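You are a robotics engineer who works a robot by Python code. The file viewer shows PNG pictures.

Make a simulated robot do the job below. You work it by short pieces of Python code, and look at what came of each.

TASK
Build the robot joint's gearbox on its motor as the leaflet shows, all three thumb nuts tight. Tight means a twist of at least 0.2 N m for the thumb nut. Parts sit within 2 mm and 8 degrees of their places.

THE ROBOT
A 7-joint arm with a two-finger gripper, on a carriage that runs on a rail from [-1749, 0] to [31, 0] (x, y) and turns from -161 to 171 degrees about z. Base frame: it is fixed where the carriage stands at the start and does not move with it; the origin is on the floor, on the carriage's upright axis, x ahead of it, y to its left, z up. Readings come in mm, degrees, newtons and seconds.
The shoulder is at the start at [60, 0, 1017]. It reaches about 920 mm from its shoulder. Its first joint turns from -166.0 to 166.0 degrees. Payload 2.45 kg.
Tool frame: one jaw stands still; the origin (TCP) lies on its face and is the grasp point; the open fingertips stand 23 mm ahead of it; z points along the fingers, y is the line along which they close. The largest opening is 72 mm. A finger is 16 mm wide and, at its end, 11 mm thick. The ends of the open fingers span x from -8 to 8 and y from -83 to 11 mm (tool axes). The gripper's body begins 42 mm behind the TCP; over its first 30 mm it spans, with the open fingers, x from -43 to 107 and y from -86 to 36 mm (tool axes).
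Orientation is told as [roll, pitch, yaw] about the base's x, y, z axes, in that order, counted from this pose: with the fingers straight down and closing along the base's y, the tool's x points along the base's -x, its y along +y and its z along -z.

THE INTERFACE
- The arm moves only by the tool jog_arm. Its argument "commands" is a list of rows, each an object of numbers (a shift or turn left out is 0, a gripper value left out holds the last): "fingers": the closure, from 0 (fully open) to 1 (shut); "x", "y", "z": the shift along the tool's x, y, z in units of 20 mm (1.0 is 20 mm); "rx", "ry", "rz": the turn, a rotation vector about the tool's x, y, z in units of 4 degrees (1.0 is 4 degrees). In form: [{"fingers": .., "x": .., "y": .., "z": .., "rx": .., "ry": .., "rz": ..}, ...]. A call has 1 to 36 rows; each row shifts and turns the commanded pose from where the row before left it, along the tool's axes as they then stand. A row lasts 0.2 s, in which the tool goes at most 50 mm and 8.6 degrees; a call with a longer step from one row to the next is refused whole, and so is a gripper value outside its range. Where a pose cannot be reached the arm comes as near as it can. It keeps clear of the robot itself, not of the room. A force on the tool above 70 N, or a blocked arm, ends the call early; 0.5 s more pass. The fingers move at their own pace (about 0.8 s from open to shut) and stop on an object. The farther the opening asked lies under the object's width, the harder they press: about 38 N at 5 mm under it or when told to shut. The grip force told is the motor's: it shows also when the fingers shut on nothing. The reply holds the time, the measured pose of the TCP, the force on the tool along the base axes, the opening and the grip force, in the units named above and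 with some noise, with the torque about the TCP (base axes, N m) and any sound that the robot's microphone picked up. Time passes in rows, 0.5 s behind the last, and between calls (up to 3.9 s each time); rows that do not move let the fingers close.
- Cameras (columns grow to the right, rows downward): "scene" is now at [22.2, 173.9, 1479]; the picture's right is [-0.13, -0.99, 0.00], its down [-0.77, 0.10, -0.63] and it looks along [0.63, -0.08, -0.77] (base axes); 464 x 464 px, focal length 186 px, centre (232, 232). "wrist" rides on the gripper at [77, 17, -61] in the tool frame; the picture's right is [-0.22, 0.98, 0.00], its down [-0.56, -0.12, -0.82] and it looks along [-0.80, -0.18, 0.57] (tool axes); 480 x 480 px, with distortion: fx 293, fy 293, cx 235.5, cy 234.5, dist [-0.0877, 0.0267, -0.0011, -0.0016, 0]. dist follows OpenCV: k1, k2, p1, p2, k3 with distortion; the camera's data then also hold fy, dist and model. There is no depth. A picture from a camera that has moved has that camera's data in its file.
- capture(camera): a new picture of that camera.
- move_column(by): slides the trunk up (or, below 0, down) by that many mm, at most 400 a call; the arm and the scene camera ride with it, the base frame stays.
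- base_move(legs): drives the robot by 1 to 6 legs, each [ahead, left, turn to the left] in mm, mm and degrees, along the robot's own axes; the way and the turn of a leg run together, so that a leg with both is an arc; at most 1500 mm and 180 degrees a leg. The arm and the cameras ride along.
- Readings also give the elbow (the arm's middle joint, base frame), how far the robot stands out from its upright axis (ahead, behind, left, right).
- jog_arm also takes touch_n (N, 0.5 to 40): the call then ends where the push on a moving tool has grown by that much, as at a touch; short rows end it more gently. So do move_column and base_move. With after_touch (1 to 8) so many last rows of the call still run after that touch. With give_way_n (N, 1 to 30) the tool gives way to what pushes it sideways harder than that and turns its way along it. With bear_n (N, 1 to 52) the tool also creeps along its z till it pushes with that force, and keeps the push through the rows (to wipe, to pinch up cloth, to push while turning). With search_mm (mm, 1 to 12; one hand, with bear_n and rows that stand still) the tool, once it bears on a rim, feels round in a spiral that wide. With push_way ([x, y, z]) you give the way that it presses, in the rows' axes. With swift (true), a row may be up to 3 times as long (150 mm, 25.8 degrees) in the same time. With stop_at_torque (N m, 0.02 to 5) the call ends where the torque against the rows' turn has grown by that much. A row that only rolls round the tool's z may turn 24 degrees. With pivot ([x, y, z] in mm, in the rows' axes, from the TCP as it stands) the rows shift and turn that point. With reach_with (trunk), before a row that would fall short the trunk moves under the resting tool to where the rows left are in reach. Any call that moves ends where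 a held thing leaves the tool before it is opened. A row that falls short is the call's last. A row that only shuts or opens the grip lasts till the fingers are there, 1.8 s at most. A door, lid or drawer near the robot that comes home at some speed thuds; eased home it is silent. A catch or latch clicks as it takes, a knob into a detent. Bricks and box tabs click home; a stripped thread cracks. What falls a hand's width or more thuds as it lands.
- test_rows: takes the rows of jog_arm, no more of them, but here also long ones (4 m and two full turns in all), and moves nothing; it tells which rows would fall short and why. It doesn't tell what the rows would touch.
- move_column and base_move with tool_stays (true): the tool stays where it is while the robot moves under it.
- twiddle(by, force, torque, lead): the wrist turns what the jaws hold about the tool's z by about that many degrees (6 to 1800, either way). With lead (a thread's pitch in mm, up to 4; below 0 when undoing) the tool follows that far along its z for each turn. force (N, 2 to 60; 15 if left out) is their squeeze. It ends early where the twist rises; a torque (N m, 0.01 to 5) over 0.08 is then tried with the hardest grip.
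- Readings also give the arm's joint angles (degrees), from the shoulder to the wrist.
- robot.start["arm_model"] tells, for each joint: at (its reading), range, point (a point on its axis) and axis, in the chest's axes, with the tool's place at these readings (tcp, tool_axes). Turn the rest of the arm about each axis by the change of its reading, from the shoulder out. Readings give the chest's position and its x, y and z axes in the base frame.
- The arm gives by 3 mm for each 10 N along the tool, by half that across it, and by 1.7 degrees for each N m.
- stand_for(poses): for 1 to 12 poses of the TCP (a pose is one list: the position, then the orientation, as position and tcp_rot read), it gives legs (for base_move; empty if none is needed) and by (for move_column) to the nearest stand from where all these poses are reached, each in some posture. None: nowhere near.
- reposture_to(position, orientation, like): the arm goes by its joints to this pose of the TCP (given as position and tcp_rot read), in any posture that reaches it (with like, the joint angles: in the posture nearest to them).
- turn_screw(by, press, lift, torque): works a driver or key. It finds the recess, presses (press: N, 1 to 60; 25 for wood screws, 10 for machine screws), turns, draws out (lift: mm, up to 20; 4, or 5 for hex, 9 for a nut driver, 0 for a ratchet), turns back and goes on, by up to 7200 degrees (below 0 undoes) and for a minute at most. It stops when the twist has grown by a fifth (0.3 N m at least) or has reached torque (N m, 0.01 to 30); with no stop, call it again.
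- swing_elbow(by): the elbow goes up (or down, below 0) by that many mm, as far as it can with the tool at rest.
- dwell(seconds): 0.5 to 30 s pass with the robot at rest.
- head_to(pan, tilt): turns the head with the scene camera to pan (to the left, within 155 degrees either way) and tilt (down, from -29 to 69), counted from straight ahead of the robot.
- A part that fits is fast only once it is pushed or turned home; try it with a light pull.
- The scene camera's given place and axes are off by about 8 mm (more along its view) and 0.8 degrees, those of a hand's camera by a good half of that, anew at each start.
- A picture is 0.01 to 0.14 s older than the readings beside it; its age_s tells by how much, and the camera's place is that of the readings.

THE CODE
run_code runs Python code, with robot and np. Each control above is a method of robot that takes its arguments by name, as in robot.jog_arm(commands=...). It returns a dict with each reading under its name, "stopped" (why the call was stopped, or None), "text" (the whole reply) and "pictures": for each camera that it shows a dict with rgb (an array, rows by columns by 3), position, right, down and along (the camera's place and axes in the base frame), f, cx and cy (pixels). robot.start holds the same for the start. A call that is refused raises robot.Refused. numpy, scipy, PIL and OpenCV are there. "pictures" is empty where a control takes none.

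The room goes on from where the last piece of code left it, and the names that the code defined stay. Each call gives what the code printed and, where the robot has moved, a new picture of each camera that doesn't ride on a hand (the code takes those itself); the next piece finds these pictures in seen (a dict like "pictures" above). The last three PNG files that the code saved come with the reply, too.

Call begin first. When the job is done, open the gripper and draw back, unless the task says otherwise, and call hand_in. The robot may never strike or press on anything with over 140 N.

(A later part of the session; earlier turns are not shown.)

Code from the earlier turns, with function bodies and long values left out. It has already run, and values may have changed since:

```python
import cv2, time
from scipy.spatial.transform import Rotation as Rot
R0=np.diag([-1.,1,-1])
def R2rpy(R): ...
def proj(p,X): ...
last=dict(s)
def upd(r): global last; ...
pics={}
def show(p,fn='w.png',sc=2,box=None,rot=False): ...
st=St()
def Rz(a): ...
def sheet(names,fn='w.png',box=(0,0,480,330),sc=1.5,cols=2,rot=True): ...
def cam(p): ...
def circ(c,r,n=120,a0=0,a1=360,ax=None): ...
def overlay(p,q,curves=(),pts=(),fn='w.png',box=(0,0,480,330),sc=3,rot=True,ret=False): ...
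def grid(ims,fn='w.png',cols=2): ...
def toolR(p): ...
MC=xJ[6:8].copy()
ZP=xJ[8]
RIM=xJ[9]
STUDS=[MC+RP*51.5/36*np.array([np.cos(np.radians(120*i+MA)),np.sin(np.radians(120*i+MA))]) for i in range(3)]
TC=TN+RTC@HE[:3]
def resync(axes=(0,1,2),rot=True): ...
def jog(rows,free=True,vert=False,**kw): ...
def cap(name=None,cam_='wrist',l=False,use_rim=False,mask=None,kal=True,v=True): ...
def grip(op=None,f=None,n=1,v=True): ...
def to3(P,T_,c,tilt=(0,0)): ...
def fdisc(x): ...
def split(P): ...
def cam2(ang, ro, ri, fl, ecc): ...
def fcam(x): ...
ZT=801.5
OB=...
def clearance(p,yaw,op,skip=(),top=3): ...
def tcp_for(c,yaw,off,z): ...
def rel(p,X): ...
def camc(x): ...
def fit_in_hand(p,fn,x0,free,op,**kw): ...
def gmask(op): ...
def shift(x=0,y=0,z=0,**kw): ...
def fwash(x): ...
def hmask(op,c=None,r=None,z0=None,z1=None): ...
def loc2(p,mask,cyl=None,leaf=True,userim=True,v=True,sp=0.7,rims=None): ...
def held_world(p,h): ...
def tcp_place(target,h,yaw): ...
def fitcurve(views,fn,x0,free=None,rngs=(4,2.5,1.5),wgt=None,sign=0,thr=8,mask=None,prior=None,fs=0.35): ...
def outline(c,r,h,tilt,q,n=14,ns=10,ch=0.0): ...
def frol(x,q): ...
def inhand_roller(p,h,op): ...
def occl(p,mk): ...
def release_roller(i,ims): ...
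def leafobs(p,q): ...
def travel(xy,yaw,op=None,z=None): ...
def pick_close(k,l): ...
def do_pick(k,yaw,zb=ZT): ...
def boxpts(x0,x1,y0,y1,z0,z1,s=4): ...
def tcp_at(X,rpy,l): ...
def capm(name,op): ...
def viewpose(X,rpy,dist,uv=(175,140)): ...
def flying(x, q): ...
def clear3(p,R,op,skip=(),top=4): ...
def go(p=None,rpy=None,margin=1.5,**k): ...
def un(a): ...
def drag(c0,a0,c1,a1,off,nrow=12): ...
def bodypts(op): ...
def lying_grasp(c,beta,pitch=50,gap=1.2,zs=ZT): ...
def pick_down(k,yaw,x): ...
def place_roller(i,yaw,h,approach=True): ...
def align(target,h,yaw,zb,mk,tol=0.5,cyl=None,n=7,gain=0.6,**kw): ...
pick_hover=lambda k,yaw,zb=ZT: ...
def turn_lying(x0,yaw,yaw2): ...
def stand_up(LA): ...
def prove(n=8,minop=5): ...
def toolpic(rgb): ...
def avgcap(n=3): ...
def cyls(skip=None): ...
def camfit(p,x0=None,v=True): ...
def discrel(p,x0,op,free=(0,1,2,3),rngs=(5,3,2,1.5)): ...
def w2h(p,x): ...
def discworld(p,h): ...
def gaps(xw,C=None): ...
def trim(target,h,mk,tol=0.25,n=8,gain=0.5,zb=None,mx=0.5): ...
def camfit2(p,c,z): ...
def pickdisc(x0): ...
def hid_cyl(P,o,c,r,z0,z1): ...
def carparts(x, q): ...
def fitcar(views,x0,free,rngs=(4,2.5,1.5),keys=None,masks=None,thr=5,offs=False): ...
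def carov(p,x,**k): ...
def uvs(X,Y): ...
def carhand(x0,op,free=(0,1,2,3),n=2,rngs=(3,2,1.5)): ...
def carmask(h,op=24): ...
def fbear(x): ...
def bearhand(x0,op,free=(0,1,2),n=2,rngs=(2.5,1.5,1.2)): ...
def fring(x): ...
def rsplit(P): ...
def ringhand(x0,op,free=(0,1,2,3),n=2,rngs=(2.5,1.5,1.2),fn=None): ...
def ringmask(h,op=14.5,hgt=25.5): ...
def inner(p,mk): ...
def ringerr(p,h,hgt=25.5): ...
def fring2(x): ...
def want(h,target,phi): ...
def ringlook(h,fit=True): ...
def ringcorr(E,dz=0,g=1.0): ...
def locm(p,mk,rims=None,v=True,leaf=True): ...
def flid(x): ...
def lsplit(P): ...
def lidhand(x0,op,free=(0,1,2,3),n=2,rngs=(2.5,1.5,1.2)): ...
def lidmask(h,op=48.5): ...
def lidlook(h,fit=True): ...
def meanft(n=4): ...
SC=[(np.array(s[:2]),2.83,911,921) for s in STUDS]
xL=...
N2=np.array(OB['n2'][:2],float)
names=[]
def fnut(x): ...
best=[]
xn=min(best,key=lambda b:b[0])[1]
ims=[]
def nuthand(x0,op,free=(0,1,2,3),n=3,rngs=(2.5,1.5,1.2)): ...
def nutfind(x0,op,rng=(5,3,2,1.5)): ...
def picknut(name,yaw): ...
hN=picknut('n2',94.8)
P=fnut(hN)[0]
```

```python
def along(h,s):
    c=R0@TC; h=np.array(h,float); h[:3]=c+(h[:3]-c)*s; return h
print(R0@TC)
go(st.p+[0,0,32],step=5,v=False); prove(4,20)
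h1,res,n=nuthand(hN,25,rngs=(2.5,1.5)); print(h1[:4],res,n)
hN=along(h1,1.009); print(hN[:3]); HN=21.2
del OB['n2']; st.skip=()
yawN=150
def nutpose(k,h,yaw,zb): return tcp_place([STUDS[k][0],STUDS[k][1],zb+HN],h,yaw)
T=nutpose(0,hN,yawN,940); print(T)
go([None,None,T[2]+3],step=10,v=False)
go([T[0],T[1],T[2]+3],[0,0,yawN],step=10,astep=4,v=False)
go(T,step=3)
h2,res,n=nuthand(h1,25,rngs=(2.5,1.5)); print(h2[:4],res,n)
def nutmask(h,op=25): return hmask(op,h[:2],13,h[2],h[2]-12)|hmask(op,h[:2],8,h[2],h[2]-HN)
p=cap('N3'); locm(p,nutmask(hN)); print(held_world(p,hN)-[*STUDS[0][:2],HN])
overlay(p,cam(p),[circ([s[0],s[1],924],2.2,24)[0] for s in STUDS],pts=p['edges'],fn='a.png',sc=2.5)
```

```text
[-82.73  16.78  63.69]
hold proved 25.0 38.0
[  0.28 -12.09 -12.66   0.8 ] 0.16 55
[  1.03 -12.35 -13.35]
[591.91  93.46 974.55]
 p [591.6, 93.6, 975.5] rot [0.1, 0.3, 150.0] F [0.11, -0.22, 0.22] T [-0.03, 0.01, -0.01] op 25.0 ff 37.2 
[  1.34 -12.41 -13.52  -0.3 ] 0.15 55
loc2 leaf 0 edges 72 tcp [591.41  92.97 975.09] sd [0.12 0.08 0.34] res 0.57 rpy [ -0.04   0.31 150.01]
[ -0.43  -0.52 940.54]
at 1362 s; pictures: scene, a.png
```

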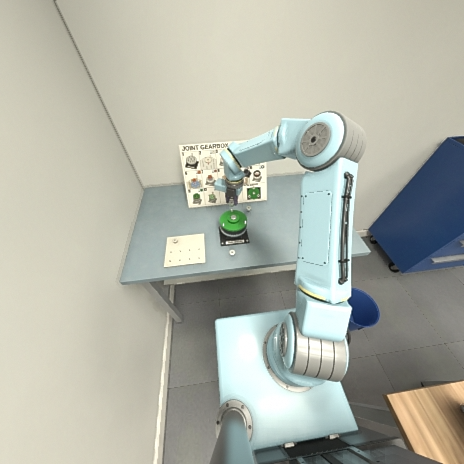

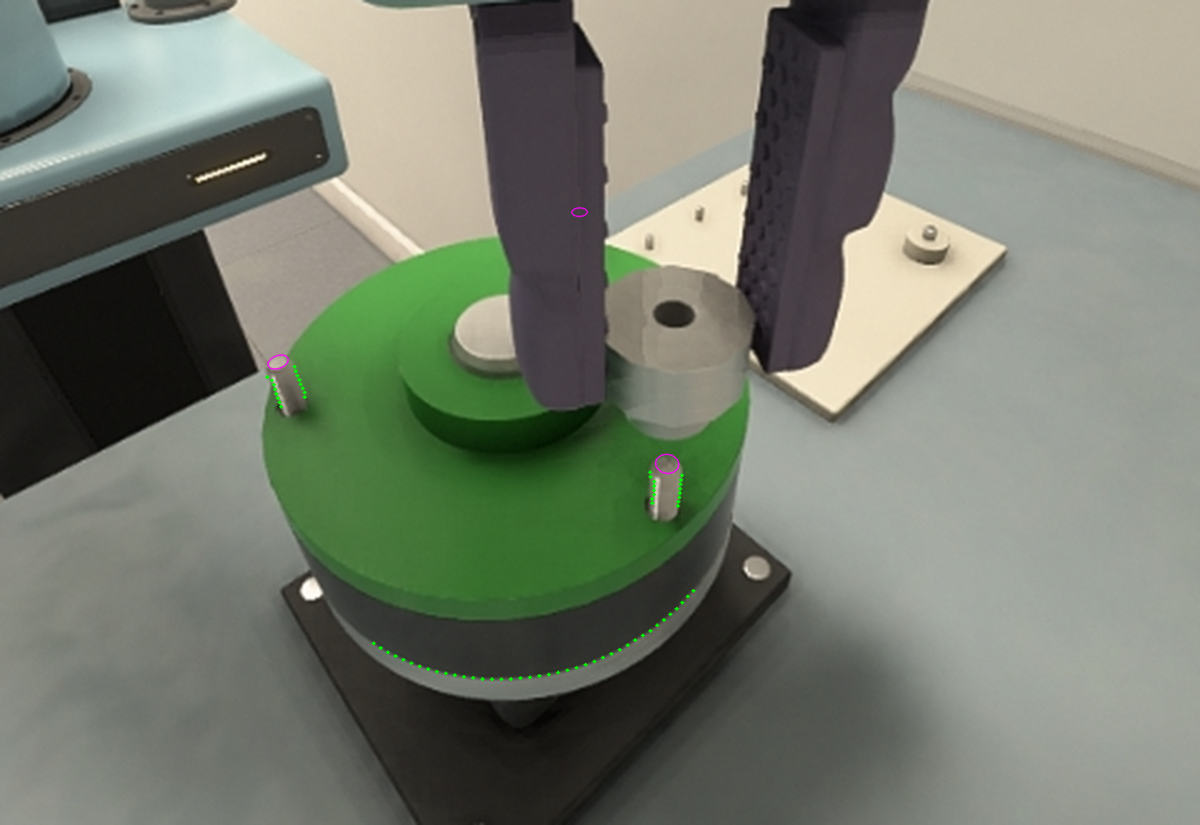

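```python
hN[:3]=[1.25,-12.4,-13.5]
def flid2(x):
    P,T_=flid(x); return np.vstack([P[:90],P[150:190]]),np.vstack([T_[:90],T_[150:190]])
mkN=nutmask(hN); pics['N3']['op']=25
E_=[]
x,res,n=fitcurve(['L9','N3'],flid2,xL,free=[0,1,2,6,7,10],rngs=(2,1.5),thr=4,mask=mkN|gmask(71.5)); print(x[:2]-MC,x[2],x[6:],res,n)
xL=x.copy(); xL[4:6]=0
def locn(p,mk,v=False):
    q=cam(p); a=np.degrees(np.arctan2(*(q['position'][:2]-MC)[::-1])); m=mk.copy()
    for k in NUTS:
        cv2.fillConvexPoly(m,cv2.convexHull(np.round(proj(q,np.vstack([circ([*STUDS[k][:2],z],14.5,20)[0] for z in (910,932)]))).astype(np.int32)),1)
    rims=[circ([*MC,ZP],RIM,40,a-40,a+40),circ(xL[:3],xL[6],90),circ([*xL[:2],xL[2]+xL[10]],xL[7],40)]
    loc2(p,m,cyl=[SC[k] for k in range(3) if k not in NUTS],rims=rims,v=v); return p
NUTS=[]
def nutlook(k,h,name='N4'):
    p=cap(name); locn(p,nutmask(h)); w=p['ttcp']+toolR(p)@(R0@(np.array(h[:3])-[0,0,HN])); e=w-[*STUDS[k][:2],0]
    print('  nut foot',e,'sd',p['sd'],R2rpy(toolR(p)),last['wrist_force']); return p,e
def nuttrim(k,h,tol=0.35,n=6,off=(0,0)):
    for it in range(n):
        p,e=nutlook(k,h); d=e[:2]-off
        if np.hypot(*d)<tol+0.02*it or it==n-1: break
        d=np.clip(-d*0.55,-0.7,0.7); jog([dict(zip('xyz',(st.R.T@[d[0],d[1],0])/20)),{},{}],free=False)
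    return p,e
p,e=nutlook(0,hN)
go(st.p-[e[0]*0.8,e[1]*0.8,e[2]-926],step=2,v=False)
p,e=nuttrim(0,hN)
overlay(p,cam(p),[circ([s[0],s[1],924],2.2,24)[0] for s in STUDS],pts=p['edges'],fn='a.png',sc=2.5)
```

```text
[-0.44 -0.14] 909.6942068478542 [57.63 24.91 51.28  3.34 11.18 13.25] 0.12 166
  nut foot [ -0.56  -0.36 940.28] sd [0.07 0.04 0.11] [ -0.04   0.31 150.01] [-0.2, -0.7, 0.0]
  nut foot [ -0.39   0.47 925.61] sd [0.07 0.04 0.09] [  0.01   0.3  150.12] [0.2, -0.5, 0.1]
  nut foot [ -0.48   0.39 925.76] sd [0.07 0.04 0.09] [  0.01   0.29 150.14] [-0.1, 0.0, -1.2]
  nut foot [  0.58   0.08 925.79] sd [0.06 0.04 0.09] [  0.     0.31 149.97] [-0.9, 0.1, 0.5]
  nut foot [  0.56   0.09 925.75] sd [0.06 0.04 0.09] [ -0.     0.31 149.96] [1.4, 0.6, -0.7]
  nut foot [ -0.46   0.36 925.63] sd [0.07 0.04 0.09] [  0.     0.31 150.11] [-0.2, 0.4, 0.0]
  nut foot [ -0.46   0.36 925.65] sd [0.07 0.04 0.09] [  0.01   0.31 150.12] [-0.4, 0.3, 1.1]
at 1368 s; pictures: scene, a.png
```

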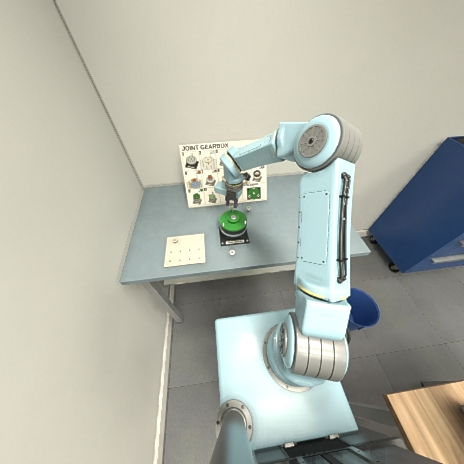

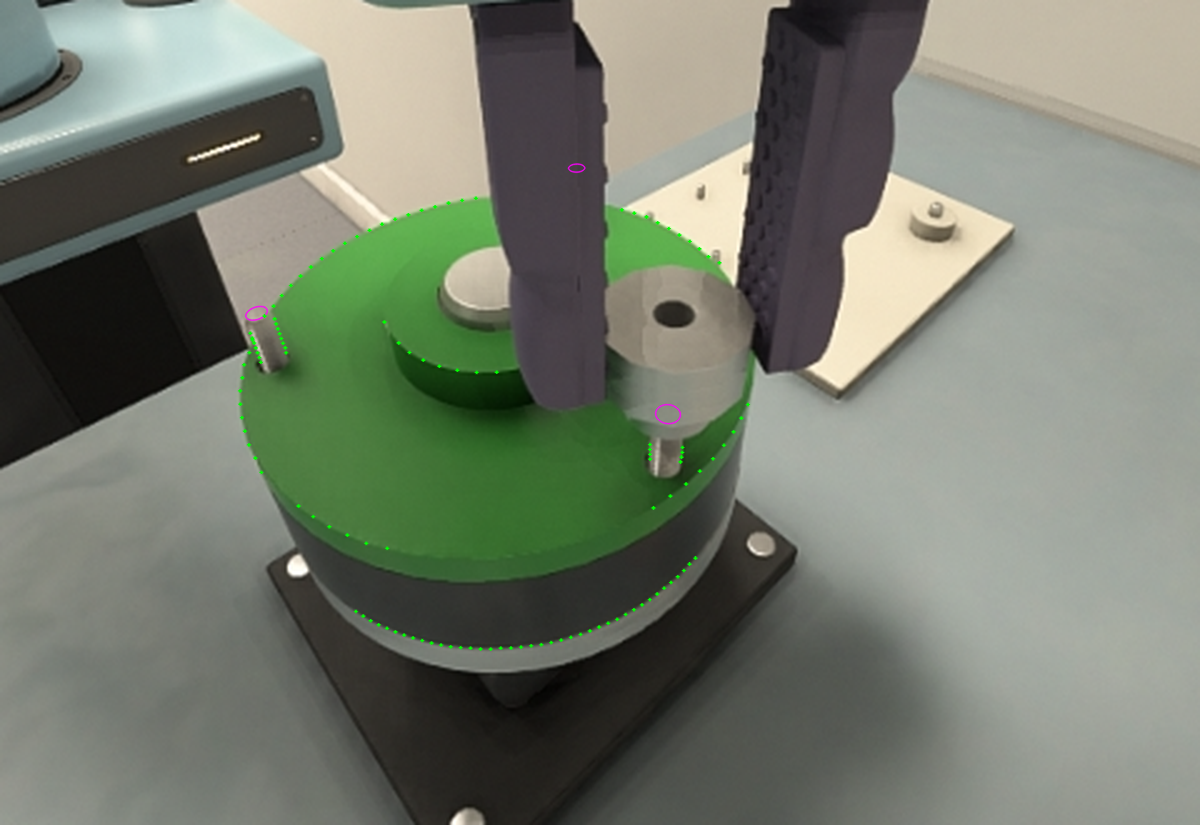

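```python
st.skip=('stud0',)
r=go(st.p+[0.2,-0.3,-10],step=0.5,touch_n=3,vert=True,free=False)
print(r['text'].split('\n')[-2:])
p,e=nutlook(0,hN)
h2,res,n=nuthand(hN,25,rngs=(2.5,1.5)); print(h2[:4],res,n)
show(p,'a.png',sc=6,box=(140,90,280,240),rot=True)
```

```text
p [592.3, 92.4, 950.1] rot [0.1, 0.3, 150.0] F [-0.06, -0.01, 0.23] T [0.01, 0.01, 0.03] op 25.0 ff 38.1 
['chest axes: [[1.0, 0.0, 0.0], [0.0, 1.0, 0.0], [0.0, 0.0, 1.0]]', 'head pan, tilt: [-7.4, 50.8]']
  nut foot [  0.22  -0.22 915.38] sd [0.07 0.05 0.09] [  0.03   0.31 150.05] [-0.6, -0.3, 0.2]
[ -0.69 -11.77 -11.75  -0.89] 0.15 52
at 1372 s; pictures: scene, a.png
```

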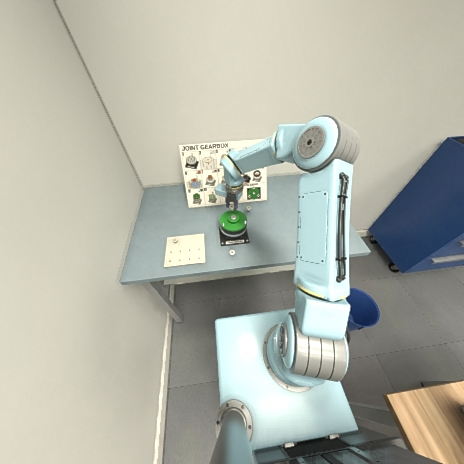

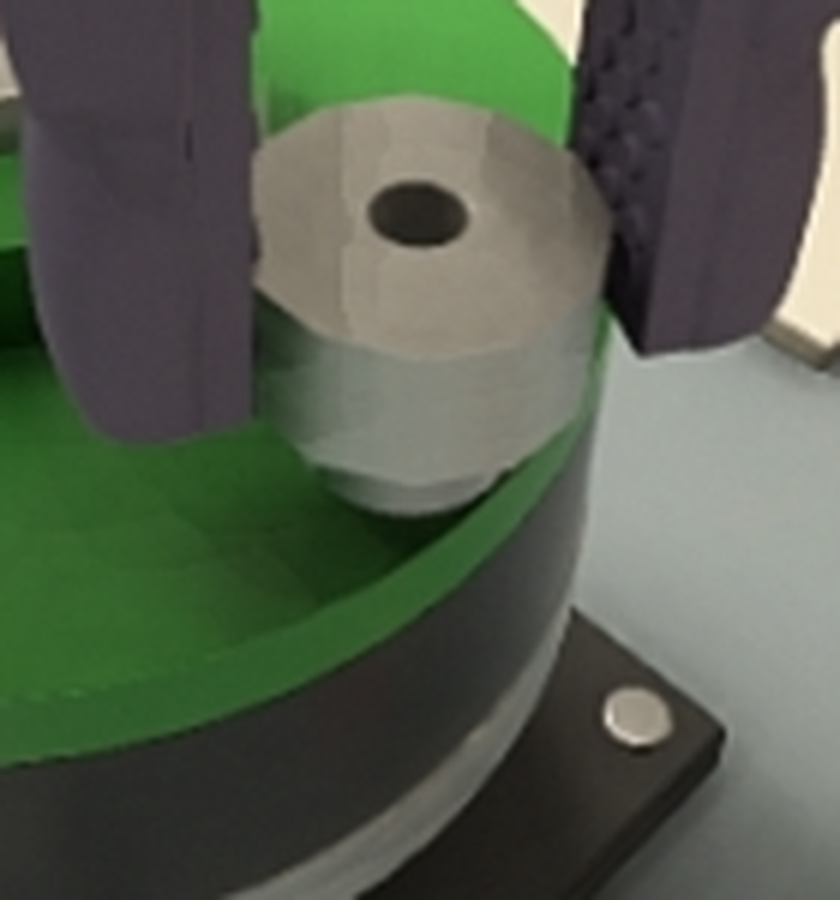

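```python
r=go(st.p+[0,0,-6.5],step=0.5,touch_n=3,vert=True,free=False,margin=0.3)
print(r['text'])
p,e=nutlook(0,hN)
show(p,'a.png',sc=6,box=(140,90,280,240),rot=True)
```

```text
p [591.4, 93.6, 948.3] rot [0.1, 0.3, 150.0] F [-0.9, 1.1, 0.0] T [0.03, 0.01, -0.02] op 25.0 ff 37.2 stopped in row 3: the force on the tool changed by as much as was asked; the commanded pose now lies on the row's line, as far along as the tool got
t: 1373.5
position: [591.4, 93.6, 948.3]
tcp_rot: [0.1, 0.3, 150.0]
wrist_force: [-0.9, 1.1, 0.0]
torque: [0.03, 0.01, -0.02]
opening: 25.0
finger_force: 37.2
joint angles: [15.8, 42.9, 40.2, 95.4, -50.4, 63.2, -130.2]
elbow: [353.9, -56.1, 1293.9]
joints allow a turn about the tool's z of: [360.0, -50.0]
trunk travel left (down, up): [-500.0, 90.0]
robot x, y, heading: [1.1, -0.5, -0.1]
stands out: [677.0, 1959.0, 227.0, 219.0]
chest position: [0.7, -1.1, 1016.9]
chest axes: [[1.0, 0.0, 0.0], [0.0, 1.0, 0.0], [0.0, 0.0, 1.0]]
head pan, tilt: [-7.4, 50.8]
stopped in row 3: the force on the tool changed by as much as was asked; the commanded pose now lies on the row's line, as far along as the tool got
  nut foot [  0.1    0.11 913.69] sd [0.07 0.05 0.08] [  0.04   0.3  150.01] [-0.9, 1.1, 0.0]
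at 1373 s; pictures: scene, a.png
```

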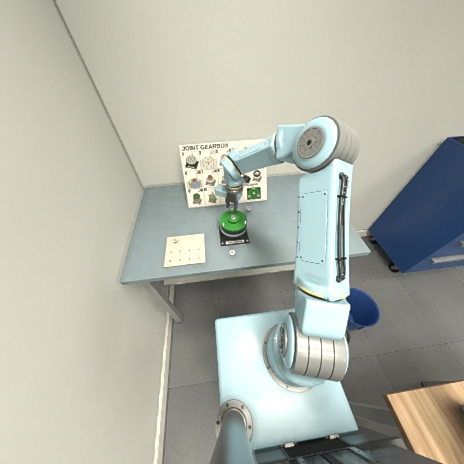

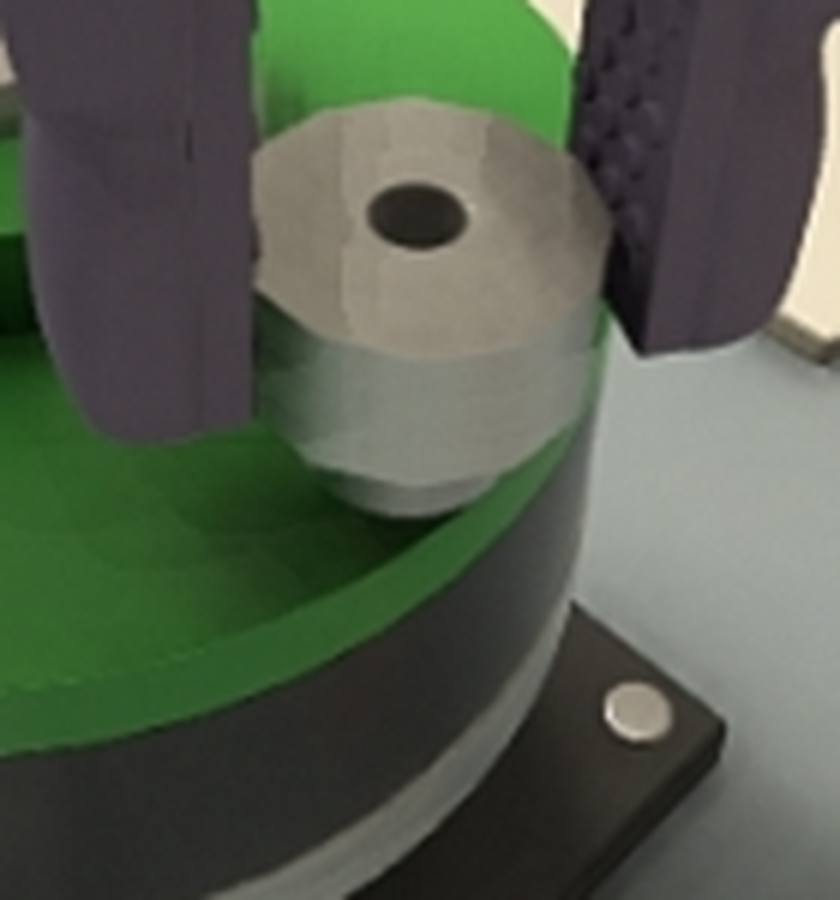

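```python
for i in range(3):
    jog([{'z':0.7/20},{},{}],free=False)
    F,T_=meanft(2); print(F,T_)
    p,e=nutlook(0,hN)
    if F[2]>2.5: break
```

```text
[-0.15  0.33  0.1 ] [-0.01 -0.01  0.03]
  nut foot [  0.1    0.1  913.69] sd [0.07 0.05 0.08] [  0.03   0.3  150.01] [0.1, -0.5, 0.6]
[-0.26 -0.5   2.63] [0.01 0.01 0.  ]
  nut foot [  0.1    0.12 913.67] sd [0.07 0.05 0.08] [  0.01   0.32 150.01] [-0.4, -0.4, 3.8]
at 1377 s; pictures: scene
```

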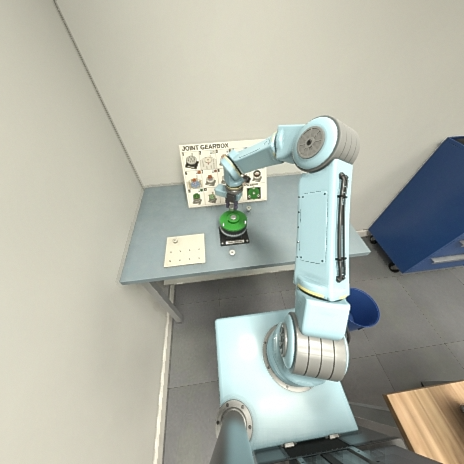

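```python
r=upd(robot.twiddle(by=360,force=15,torque=0.35,lead=1.0)); resync()
print(r['text'])
def nutworld(k,name='N5',z0=934):
    p=cap(name); op=last['opening']; c=rel(p,[*STUDS[k][:2],z0])
    mk=hmask(op,(R0@c)[:2],13.5,(R0@c)[2]+2,(R0@c)[2]-23); locn(p,mk)
    best=[]
    for ph in (0,10,20):
        for dz in (-2,0,2):
            x=xn.copy(); x[:6]=[*STUDS[k][:2],z0+dz,ph,0,0]
            x,res,n=fitcurve([p],fnut,x,free=[2,3],rngs=(4,2.5,1.5),thr=4,mask=gmask(op)); best.append((res*80/n,x,res,n))
    _,x,res,n=min(best,key=lambda b:b[0])
    x2,res2,n2=fitcurve([p],fnut,x,free=[0,1,3],rngs=(1.5,),thr=4,mask=gmask(op))
    print(' nut',k,'top',round(x[2],2),'phi',round(x2[3]%30,1),'off',x2[:2]-x[:2],res,res2,n2,'tcp',p['ttcp'],R2rpy(toolR(p)),'rel',R0@rel(p,x[:3]))
    return p,x
p,x=nutworld(0)
P=fnut(x)[0]; overlay(p,cam(p),[P[:60],P[60:]],fn='a.png',sc=5,box=(110,80,290,240))
```

```text
t: 1402.7
position: [587.0, 86.7, 945.4]
tcp_rot: [-0.2, -1.4, -143.2]
wrist_force: [0.6, -0.7, 0.0]
mean force: [-0.26, -0.32, 0.14]
torque: [0.02, 0.0, -0.03]
opening: 0.0
finger_force: 30.4
joint angles: [-32.6, 41.7, -35.5, 95.7, 11.3, 62.3, 112.7]
elbow: [317.6, 136.3, 1298.6]
trunk travel left (down, up): [-500.0, 90.0]
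robot x, y, heading: [1.1, -0.5, -0.1]
stands out: [691.0, 1959.0, 227.0, 218.0]
chest position: [0.7, -1.1, 1016.9]
chest axes: [[1.0, 0.0, 0.0], [0.0, 1.0, 0.0], [0.0, 0.0, 1.0]]
head pan, tilt: [-7.4, 50.8]
fingers rolled: 327.0
strokes: 3
stopped: the grip shut on nothing
 nut 0 top 933.54 phi 12.7 off [-0.15  0.04] 0.33 0.35 53 tcp [587.85  86.25 945.56] [  -0.21   -1.38 -143.12] rel [-18.82  -9.09 -11.61]
at 1403 s; pictures: scene, a.png
```

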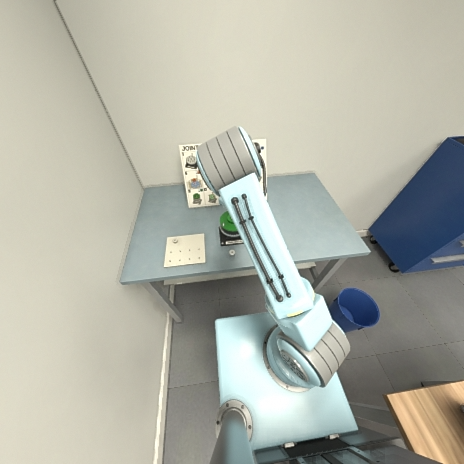

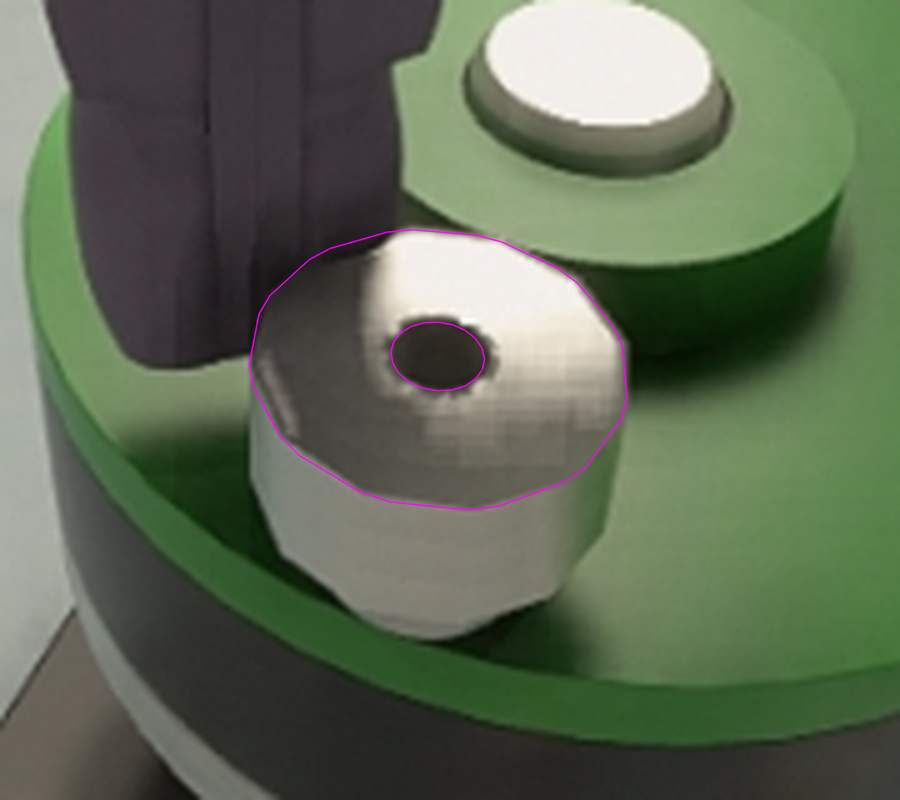

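```python
st.skip=('stud0',)
go(st.p+Rz(-143)@[2,0,3],step=2,v=False,margin=-1,free=False)
go([None,None,985],step=8,v=True,margin=0)
OB['nut0']=(STUDS[0][0],STUDS[0][1],13.2,935); st.skip=()
T=nutpose(0,[0,-18,-28],-60,913.5); print(T)
go([T[0],T[1],985],[0,0,-60],fingers=1-40/71.8,v=False)
print(last['joint angles'],last['elbow'])
T=nutpose(0,[0,-18,-28],0,913.5)
go([T[0],T[1],975],[0,0,0],v=False)
go(T,step=6)
print(last['joint angles'],last['elbow'])
p,x=nutworld(0)
pl=cap('N6',l=True,kal=False)
P=fnut(x)[0]; overlay(p,cam(p),[P[:60],P[60:],circ(xL[:3],xL[6],90)[0]],fn='a.png',sc=2.5)
```

```text
p [586.2, 85.6, 986.1] rot [-0.2, -1.4, -143.2] F [0.06, 0.16, -0.16] T [-0.01, -0.01, 0.01] op 0.0 ff 29.9 
[612.79 113.68 962.7 ]
[-20.4, 37.7, -13.6, 87.3, -8.3, 65.8, 46.1] [322.3, 88.2, 1315.5]
 p [596.7, 123.7, 962.7] rot [-0.2, 0.3, 0.1] F [0.05, 0.25, 0.19] T [-0.01, -0.01, -0.02] op 40.2 ff 0.0 
[-11.6, 37.1, 2.0, 91.8, -17.7, 60.1, -2.0] [329.0, 51.2, 1317.5]
 nut 0 top 933.75 phi 13.5 off [0.04 0.09] 0.17 0.15 80 tcp [596.86 122.68 962.96] [-0.07  0.14  0.03] rel [  0.4  -17.97 -29.23]
loc n 104 0 tcp [596.97 122.74 962.91] d [-0.05 -0.34  0.86] sd [0.05 0.02 0.03] res 0.24 rpy [-0.07  0.14  0.03]
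at 1411 s; pictures: scene, a.png
```

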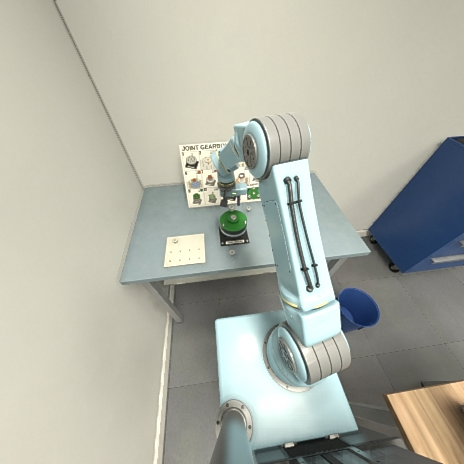

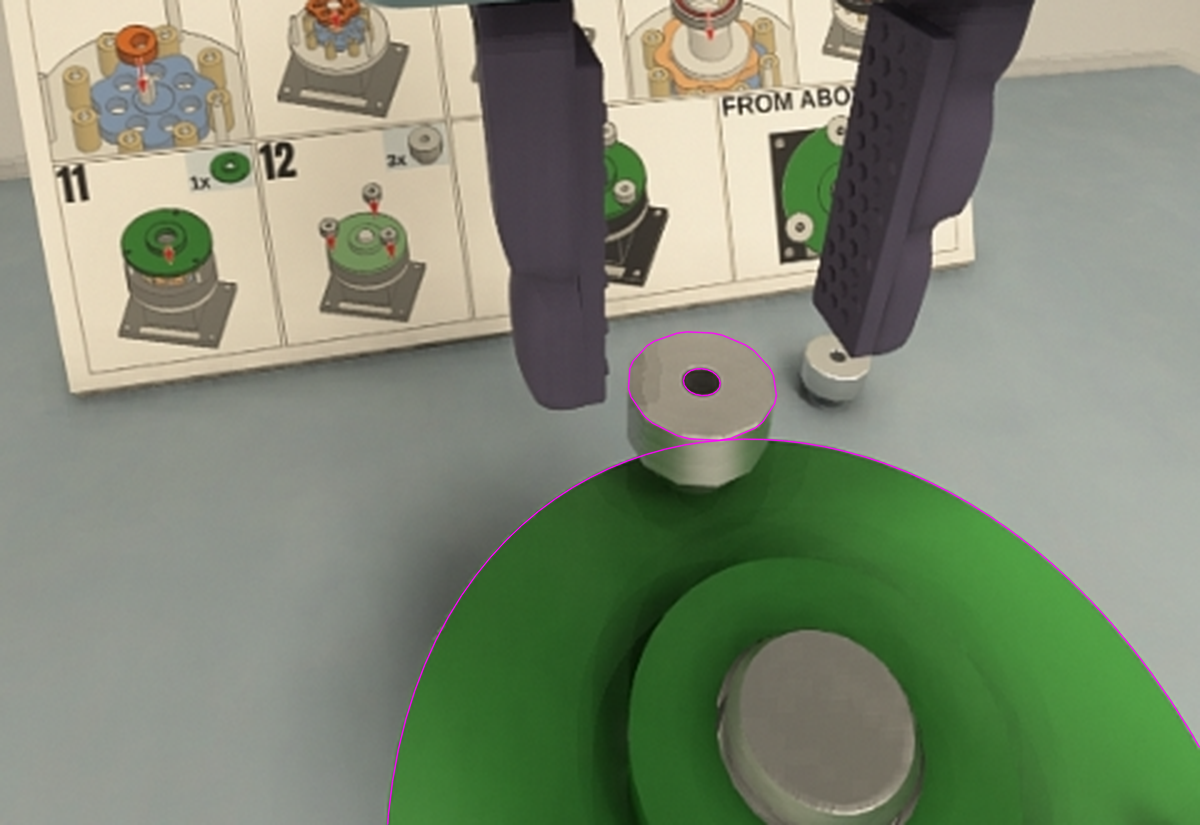

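```python
GD=13.7
def axis_tool(k): return st.R.T@(np.r_[STUDS[k][:2],st.p[2]]-st.p)
def spin(c,deg,lead=0,step=8,settle=2,**kw):
    "turn clockwise (from above) by deg about the tool-frame point c"
    n=int(np.ceil(abs(deg)/step)); a=deg/n; c=np.array([c[0],c[1],0.])
    d=c-Rot.from_rotvec([0,0,np.radians(a)]).apply(c); d[2]=lead*a/360
    rows=[{'x':d[0]/20,'y':d[1]/20,'z':d[2]/20,'rz':a/4}]*n+[{}]*settle
    for i in range(0,len(rows),36):
        r=jog(rows[i:i+36],free=False,**kw)
        if r['stopped']: break
    return r
def axtorque(F,T_,c=(0,-12.5)):
    "torque about the nut's axis; + resists tightening"
    rr=st.R@np.array([c[0],c[1],0])/1000
    return T_[2]-(rr[0]*F[1]-rr[1]*F[0])
def setloc(p):
    st.p=p['ttcp'].copy(); st.P[:3,:]=0; st.P[:,:3]=0; st.P[:3,:3]=np.eye(3)*0.2
def regrip(k,ztop,phi,A=120,op=23.3):
    "open fingers are round the nut; go back to about yaw A, centre and grip"
    y0=R2rpy(st.R)[2]; yA=A+((phi-A+15)%30-15)
    st.skip=('stud%d'%k,'nut%d'%k)
    go(nutpose(k,[0,-17,-GD],y0,ztop-HN),[0,0,y0],step=3,v=False,settle=1,margin=0.3)
    if abs(yA-y0)>1: r=spin(axis_tool(k),y0-yA); assert not r['stopped'],r['stopped']
    p,x=nutworld(k,z0=ztop); setloc(p); st.R=toolR(p)
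    yA=yA+((x[3]-yA+15)%30-15)
    go(nutpose(k,[0,-12.9,-GD],yA,x[2]-HN),[0,0,yA],step=2,v=False,free=False,margin=0.3)
    grip(op,n=2)
    p=cap('N7'); locn(p,nutmask([0,-12.5,-GD])); setloc(p)
    c=rel(p,[*STUDS[k][:2],x[2]]); print(' axis in tool',c)
    return c,x
go(st.p+[0,-1,-15],fingers=1-34.5/71.8,step=3,v=False,margin=0.3) if not setattr(st,'skip',('stud0','nut0')) else None
c,x=regrip(0,933.7,13.5)
for i in range(4):
    r=spin(c,60,lead=1.25,stop_at_torque=0.25); F=np.array(r.get('mean force',r['wrist_force']))
    print(round(R2rpy(st.R)[2],1),'F',F,'T',r['torque'],'ax',round(axtorque(F,r['torque']),3),r['opening'],r['finger_force'],r['stopped'],r['joint angles'])
    if r['stopped']: break
grip(34.5,n=1); shift(y=4,v=False,free=False,margin=0.3)
p,x=nutworld(0,z0=933)
```

```text
nut 0 top 933.94 phi 12.8 off [0.   0.01] 0.11 0.13 80 tcp [585.01  92.67 948.08] [ -0.05  -0.05 133.48] rel [  0.31 -17.09 -14.15]
grip 0.675 p [589.1, 96.2, 947.5] rot [-0.2, -0.1, 132.8] F [0.97, 1.02, 0.21] T [0.01, 0.0, 0.02] op 25.0 ff 6.9 
 axis in tool [ -0.39 -12.35  13.42]
108.4 F [1.5 0.3 0.4] T [0.02, -0.03, -0.02] ax -0.018 24.0 3.3 stopped in row 5: the held thing left the tool; the commanded pose is now the measured one [7.9, 39.2, 28.0, 96.6, -38.1, 58.0, -94.4]
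grip 0.519 p [586.0, 101.9, 946.6] rot [-0.4, -0.2, 108.4] F [0.08, 0.21, 0.34] T [0.0, 0.0, 0.01] op 34.9 ff 0.1 
 nut 0 top 933.82 phi 26.2 off [-0.08  0.01] 0.13 0.13 80 tcp [582.54  99.67 947.06] [ -0.32  -0.23 108.44] rel [  0.06 -15.41 -13.33]
at 1422 s; pictures: scene
```

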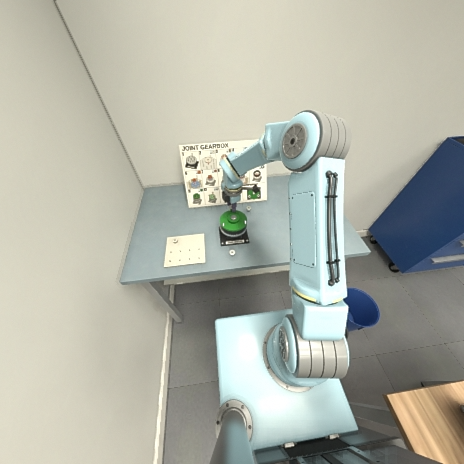

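```python
c,x=regrip(0,933.8,26.2,op=19.5)
for i in range(4):
    r=spin(c,60,lead=1.25,stop_at_torque=0.25); F=np.array(r.get('mean force',r['wrist_force']))
    print(round(R2rpy(st.R)[2],1),'F',F,'T',r['torque'],'ax',round(axtorque(F,r['torque']),3),r['opening'],r['finger_force'],r['stopped'],r['joint angles'])
    if r['stopped']: break
grip(34.5,n=1); shift(y=4,v=False,free=False,margin=0.3)
p,x=nutworld(0,z0=933)
```

```text
nut 0 top 934.0 phi 25.4 off [-0.04 -0.01] 0.14 0.13 78 tcp [581.95  96.77 947.79] [  0.13  -0.07 116.11] rel [  0.37 -17.21 -13.76]
grip 0.728 p [586.9, 100.2, 947.5] rot [-0.2, -0.2, 115.5] F [3.15, 1.93, 0.23] T [0.01, 0.01, 0.0] op 23.4 ff 23.0 
 axis in tool [  0.91 -11.7   13.02]
55.4 F [5.54 3.27 0.1 ] T [0.09, 0.01, 0.12] ax 0.047 23.4 23.4 None [-1.5, 37.5, 15.5, 95.9, -27.3, 55.9, -48.2]
-4.6 F [3.74 2.52 0.34] T [0.0, 0.02, 0.06] ax 0.016 23.4 22.9 None [-12.1, 38.0, 0.1, 93.0, -15.1, 56.7, 1.6]
-64.6 F [5.15 3.17 0.03] T [-0.06, -0.02, 0.01] ax 0.018 23.4 22.7 None [-21.5, 39.9, -16.0, 91.2, -2.3, 59.0, 49.5]
-124.6 F [ 4.83  2.84 -0.37] T [-0.06, -0.19, -0.03] ax 0.033 23.4 22.8 None [-30.9, 42.5, -32.8, 92.2, 10.7, 62.2, 96.1]
grip 0.519 p [607.6, 97.2, 945.9] rot [0.2, 0.4, -124.6] F [0.92, -0.37, -0.3] T [-0.02, -0.07, -0.02] op 34.4 ff 0.1 
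 nut 0 top 933.07 phi 12.2 off [-0.06  0.16] 0.39 0.53 80 tcp [607.56  93.51 947.78] [   0.16    0.31 -124.61] rel [ -3.23 -14.91 -14.69]
at 1437 s; pictures: scene
```

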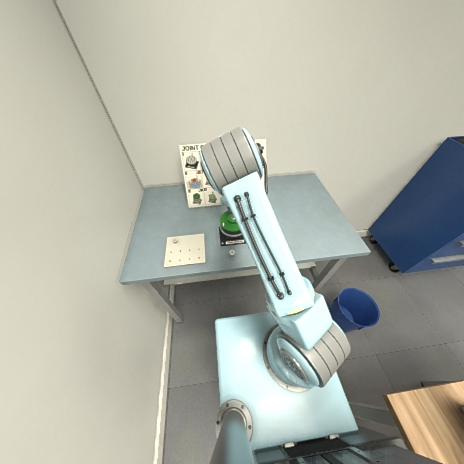

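```python
ZSEAT=930.9; PITCH=1.3
def nullF(n=2):
    for i in range(n):
        F,T_=meanft(1)
        if np.hypot(F[0],F[1])<2.0: break
        d=np.array([F[0],F[1],0])*0.14; jog([dict(zip('xyz',(st.R.T@d)/20)),{},{}],free=False)
    return F
def stroke(k,ztop,phi,total=240,A=120,op=19.5):
    c,x=regrip(k,ztop,phi,A=A,op=op)
    nullF(); p=cap('N7'); locn(p,nutmask([0,-12.5,-GD])); setloc(p); c=rel(p,[*STUDS[k][:2],x[2]]); c[1]=-last['opening']/2-0.05
    z=x[2]; done=0; seated=False
    while done<total-1:
        near=z-ZSEAT<0.75; d=min(30 if near else 60,total-done)
        r=spin(c,d,lead=PITCH,step=2.5 if near else 7.5,stop_at_torque=0.15); F=np.array(r.get('mean force',r['wrist_force']))
        ta=axtorque(F,r['torque'],c); done+=d; z-=d/360*PITCH
        print('  ',round(R2rpy(st.R)[2],1),'z',round(z,2),'F',F,'ax',round(ta,3),r['opening'],r['finger_force'],r['stopped'] or '')
        if r['stopped'] or ta>0.13: seated=True; break
    stroke.c=c
    return seated,z
def letgo(k,z):
    grip(34.5,n=1,v=False); shift(y=4,v=False,free=False,margin=0.3)
    p,x=nutworld(k,z0=z); setloc(p); return x
setloc(p)
for it in range(2):
    seated,z=stroke(0,x[2],x[3])
    if seated: break
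    x=letgo(0,z)
print(seated)
```

```text
nut 0 top 933.21 phi 2.6 off [-0.1  -0.04] 0.18 0.14 76 tcp [582.71  95.71 946.26] [  0.12  -0.08 121.8 ] rel [ -0.03 -17.07 -13.01]
grip 0.728 p [586.3, 99.1, 947.4] rot [0.0, 0.1, 123.4] F [0.5, 0.46, -0.29] T [0.07, -0.02, -0.03] op 24.5 ff 37.1 
 axis in tool [  0.1  -12.38  14.25]
   63.4 z 933.0 F [1.2  0.18 0.24] ax -0.009 24.5 36.8 
   3.4 z 932.78 F [1.87 0.06 0.08] ax -0.043 24.5 36.7 
   -56.6 z 932.56 F [ 2.34 -0.15  0.34] ax 0.033 24.5 37.2 
   -116.6 z 932.35 F [ 0.41 -0.69 -0.11] ax -0.035 24.5 36.7 
 nut 0 top 932.2 phi 11.2 off [-0.12  0.12] 0.38 0.47 80 tcp [611.29  98.   947.37] [  -0.1    -0.1  -116.54] rel [  0.3  -15.56 -15.2 ]
 nut 0 top 932.65 phi 2.9 off [-0.05 -0.01] 0.14 0.15 78 tcp [583.    94.81 945.5 ] [ -0.15   0.31 122.39] rel [  0.8  -17.24 -12.89]
grip 0.728 p [587.6, 97.9, 947.5] rot [0.1, 0.1, 122.2] F [1.94, 0.3, -0.11] T [0.0, 0.02, 0.02] op 24.2 ff 36.9 
 axis in tool [ -0.52 -11.99  14.27]
   62.5 z 932.43 F [ 0.54 -2.89  0.08] ax 0.019 23.6 23.3 
   2.5 z 932.22 F [-1.17 -1.88 -0.09] ax -0.004 23.6 23.2 
   -57.5 z 932.0 F [-3.87 -1.57  0.44] ax 0.031 23.6 23.2 
   -117.5 z 931.78 F [-1.12  0.56 -0.49] ax -0.03 23.6 22.9 
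 nut 0 top 931.87 phi 10.0 off [-0.02  0.09] 0.42 0.47 79 tcp [612.19  98.33 946.66] [  -0.01   -0.09 -117.81] rel [  1.36 -16.22 -14.79]
False
at 1482 s; pictures: scene
```

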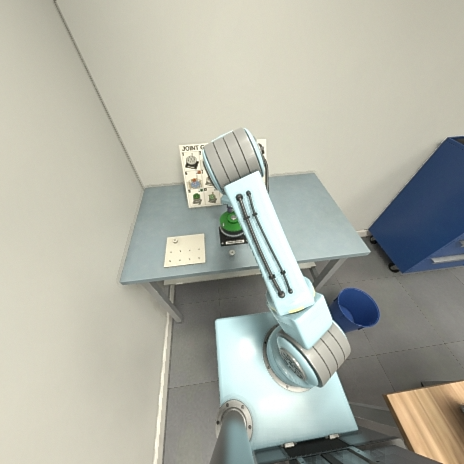

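```python
PITCH=1.0
for it in range(3):
    seated,z=stroke(0,x[2],x[3])
    if seated: break
    x=letgo(0,z)
print(seated)
if seated:
    F,T_=meanft(3); print(F,T_,axtorque(F,T_,stroke.c))
```

```text
nut 0 top 931.92 phi 27.1 off [-0.1  -0.03] 0.19 0.14 76 tcp [583.09  93.78 945.6 ] [ -0.12  -0.33 123.67] rel [  1.17 -17.75 -13.72]
grip 0.728 p [586.0, 99.8, 945.5] rot [0.4, 0.0, 116.8] F [0.96, 0.57, 0.19] T [-0.05, 0.03, -0.01] op 24.1 ff 36.3 
 axis in tool [  0.44 -12.02  13.42]
   56.9 z 931.75 F [ 2.5  -0.44 -0.14] ax -0.023 23.2 23.5 
   -3.1 z 931.58 F [ 0.07 -0.07  0.09] ax -0.011 23.2 23.0 
   -33.1 z 931.5 F [ 0.19 -1.44 -0.3 ] ax 0.008 23.2 23.1 
   -63.1 z 931.42 F [-2.11 -3.89 -0.8 ] ax -0.012 23.2 23.2 
   -93.1 z 931.33 F [-1.83 -3.93 -2.44] ax -0.019 23.2 22.8 
   -123.1 z 931.25 F [-2.73 -3.47 -2.71] ax 0.037 23.2 23.5 
 nut 0 top 931.05 phi 20.1 off [-0.15  0.05] 0.44 0.48 80 tcp [610.55  96.91 945.35] [   0.17   -0.28 -123.03] rel [  0.7  -15.47 -14.25]
 nut 0 top 931.38 phi 4.7 off [-0.1 -0. ] 0.17 0.11 75 tcp [582.04  96.92 945.1 ] [  0.14   0.06 117.64] rel [ -0.15 -17.06 -13.67]
grip 0.728 p [587.9, 97.2, 944.5] rot [-0.2, -0.2, 124.0] F [0.71, 0.23, -0.16] T [0.03, 0.0, 0.04] op 24.8 ff 37.3 
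 axis in tool [ -0.42 -12.45  13.71]
   94.2 z 931.3 F [ 0.06  3.97 -0.16] ax 0.011 24.8 37.1 
   64.2 z 931.22 F [ 0.63  4.47 -0.03] ax 0.016 24.8 36.5 
   34.2 z 931.13 F [1.19 4.17 0.13] ax -0.003 24.8 37.1 
   4.2 z 931.05 F [ 1.54  5.37 -0.55] ax 0.034 24.8 36.8 
   -25.8 z 930.97 F [ 0.95  5.85 -0.07] ax 0.099 24.8 37.0 
   -55.8 z 930.88 F [ 3.61  4.34 -0.24] ax -0.003 24.1 34.7 
   -65.9 z 930.8 F [-0.3  0.6 -0.4] ax -0.112 23.3 22.6 stopped in row 6: the torque grew by the amount asked; the commanded pose is now the measured one
True
[ 0.22  0.61 -0.3 ] [ 0.01 -0.03 -0.09] -0.0810254461426099
at 1544 s; pictures: scene
```

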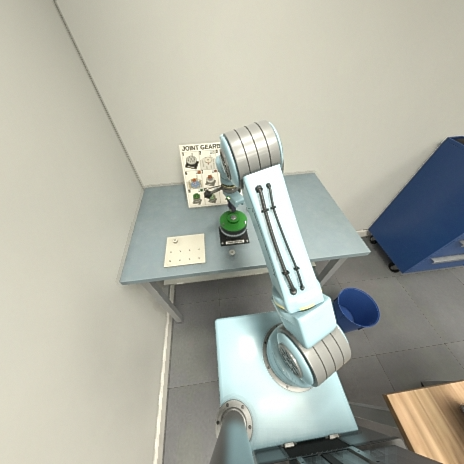

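```python
def tighten(k,c,goal=0.33,n=30,step=2.0):
    grip(0,n=1,v=False); log=[]
    for i in range(n):
        F,T_=meanft(2); ta=axtorque(F,T_,c)
        print('  ',i,'yaw',last['tcp_rot'][2],'twist',round(ta,3),'F',F,last['opening'],last['finger_force']); log.append(ta)
        if ta>goal:
            F,T_=meanft(5); ta=axtorque(F,T_,c); print('   confirm',round(ta,3))
            if ta>goal-0.02: return True,ta
        if R2rpy(st.R)[2]<-150: break
        r=spin(c,step if ta<0.2 else step/2,lead=PITCH,settle=1)
        if r['stopped']: print(r['stopped']); break
    return False,ta
c=stroke.c.copy(); c[1]=-11.7
print(tighten(0,c,n=16))
```

```text
0 yaw -65.7 twist 0.003 F [-0.17 -0.3  -0.04] 23.3 36.8
   1 yaw -67.5 twist 0.084 F [ 0.39 -0.85  0.15] 23.3 37.0
   2 yaw -69.4 twist 0.073 F [ 0.3  -0.5  -0.17] 23.3 37.2
   3 yaw -71.5 twist 0.097 F [0.21 0.29 0.  ] 23.3 36.7
   4 yaw -73.3 twist 0.078 F [0.   0.72 0.19] 23.3 36.4
   5 yaw -75.5 twist 0.071 F [ 0.24  0.12 -0.02] 23.3 37.5
   6 yaw -77.4 twist 0.092 F [1.23 1.81 0.29] 23.3 37.2
   7 yaw -79.3 twist 0.123 F [ 0.27 -0.95 -0.04] 23.3 36.5
   8 yaw -81.3 twist 0.092 F [ 0.17 -0.66  0.14] 23.3 36.5
   9 yaw -83.3 twist 0.095 F [1.12 1.91 0.1 ] 23.3 36.8
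   10 yaw -85.4 twist 0.137 F [0.73 1.07 0.06] 23.3 36.5
   11 yaw -87.3 twist 0.08 F [ 0.08 -0.88 -0.19] 23.3 37.3
   12 yaw -89.1 twist 0.077 F [ 0.17 -0.68  0.14] 23.3 36.8
   13 yaw -91.3 twist 0.073 F [ 0.14 -1.42  0.15] 23.3 37.0
   14 yaw -93.5 twist 0.109 F [ 0.14 -0.55 -0.2 ] 23.3 37.1
   15 yaw -95.3 twist 0.112 F [ 0.11 -0.26  0.15] 23.3 37.2
(False, np.float64(0.11204843998079031))
at 1570 s; pictures: scene
```

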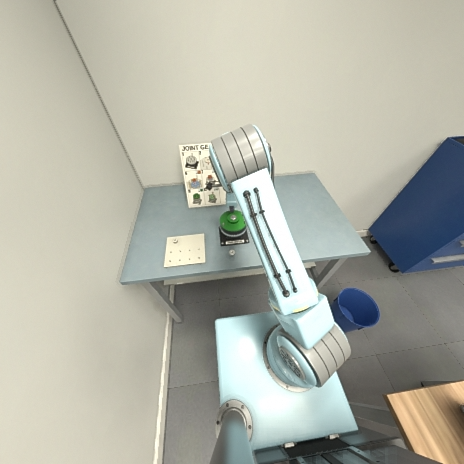

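```python
def inhandphi():
    pp=avgcap(2); best=[]
    for ph in (0,10,20):
        x=xn.copy(); x[:6]=[0,-11.8,-13.8,ph,0,0]
        x,res,n=fitcurve([pp],fnut,x,free=[0,1,3],rngs=(4,2.5,1.5),mask=gmask(last['opening']),thr=4); best.append((res*50/n,x,res,n))
    _,x,res,n=min(best,key=lambda b:b[0]); inhandphi.p=pp
    return round(x[3]%30,1),x[:2].round(2),res
print(inhandphi()); pa=inhandphi.p
for i in range(8):
    r=spin(c,6,lead=PITCH,step=2,settle=0,stop_at_torque=0.25); t1=axtorque(np.array(r['wrist_force']),r['torque'],c)
    F,T_=meanft(2); ta=axtorque(F,T_,c); print(i,last['tcp_rot'][2],'first',round(t1,3),'then',round(ta,3),F,last['opening'],inhandphi(),r['stopped'] or '')
    if ta>0.3 or r['stopped']: break
sheet([pa,inhandphi.p],'a.png',box=(140,110,280,240),sc=5)
```

```text
(np.float64(28.3), array([  0.06, -11.41]), 0.25)
0 -103.5 first 0.259 then 0.106 [-0.33 -1.11  0.08] 23.3 (np.float64(27.0), array([  0.02, -11.43]), 0.26) 
1 -109.8 first 0.309 then 0.141 [0.35 2.25 0.15] 23.3 (np.float64(24.1), array([ -0.04, -11.71]), 0.29) 
2 -115.2 first 0.338 then 0.111 [-0.29 -0.71 -0.14] 23.3 (np.float64(24.1), array([ -0.02, -11.74]), 0.31) 
3 -121.3 first 0.316 then 0.164 [-0.14 -0.54  0.2 ] 23.3 (np.float64(25.3), array([  0.06, -11.65]), 0.35) 
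4 -127.2 first 0.275 then 0.134 [-0.1  -1.04  0.25] 23.3 (np.float64(27.6), array([  0.09, -11.7 ]), 0.28) 
5 -133.3 first 0.349 then 0.129 [-0.59 -0.18 -0.05] 23.3 (np.float64(28.3), array([  0.21, -11.6 ]), 0.37) 
6 -137.2 first -0.091 then -0.043 [-0.09  0.38  0.03] 23.3 (np.float64(29.2), array([  0.17, -11.58]), 0.36) stopped in row 3: the torque grew by the amount asked; the commanded pose is now the measured one
at 1585 s; pictures: scene, a.png
```

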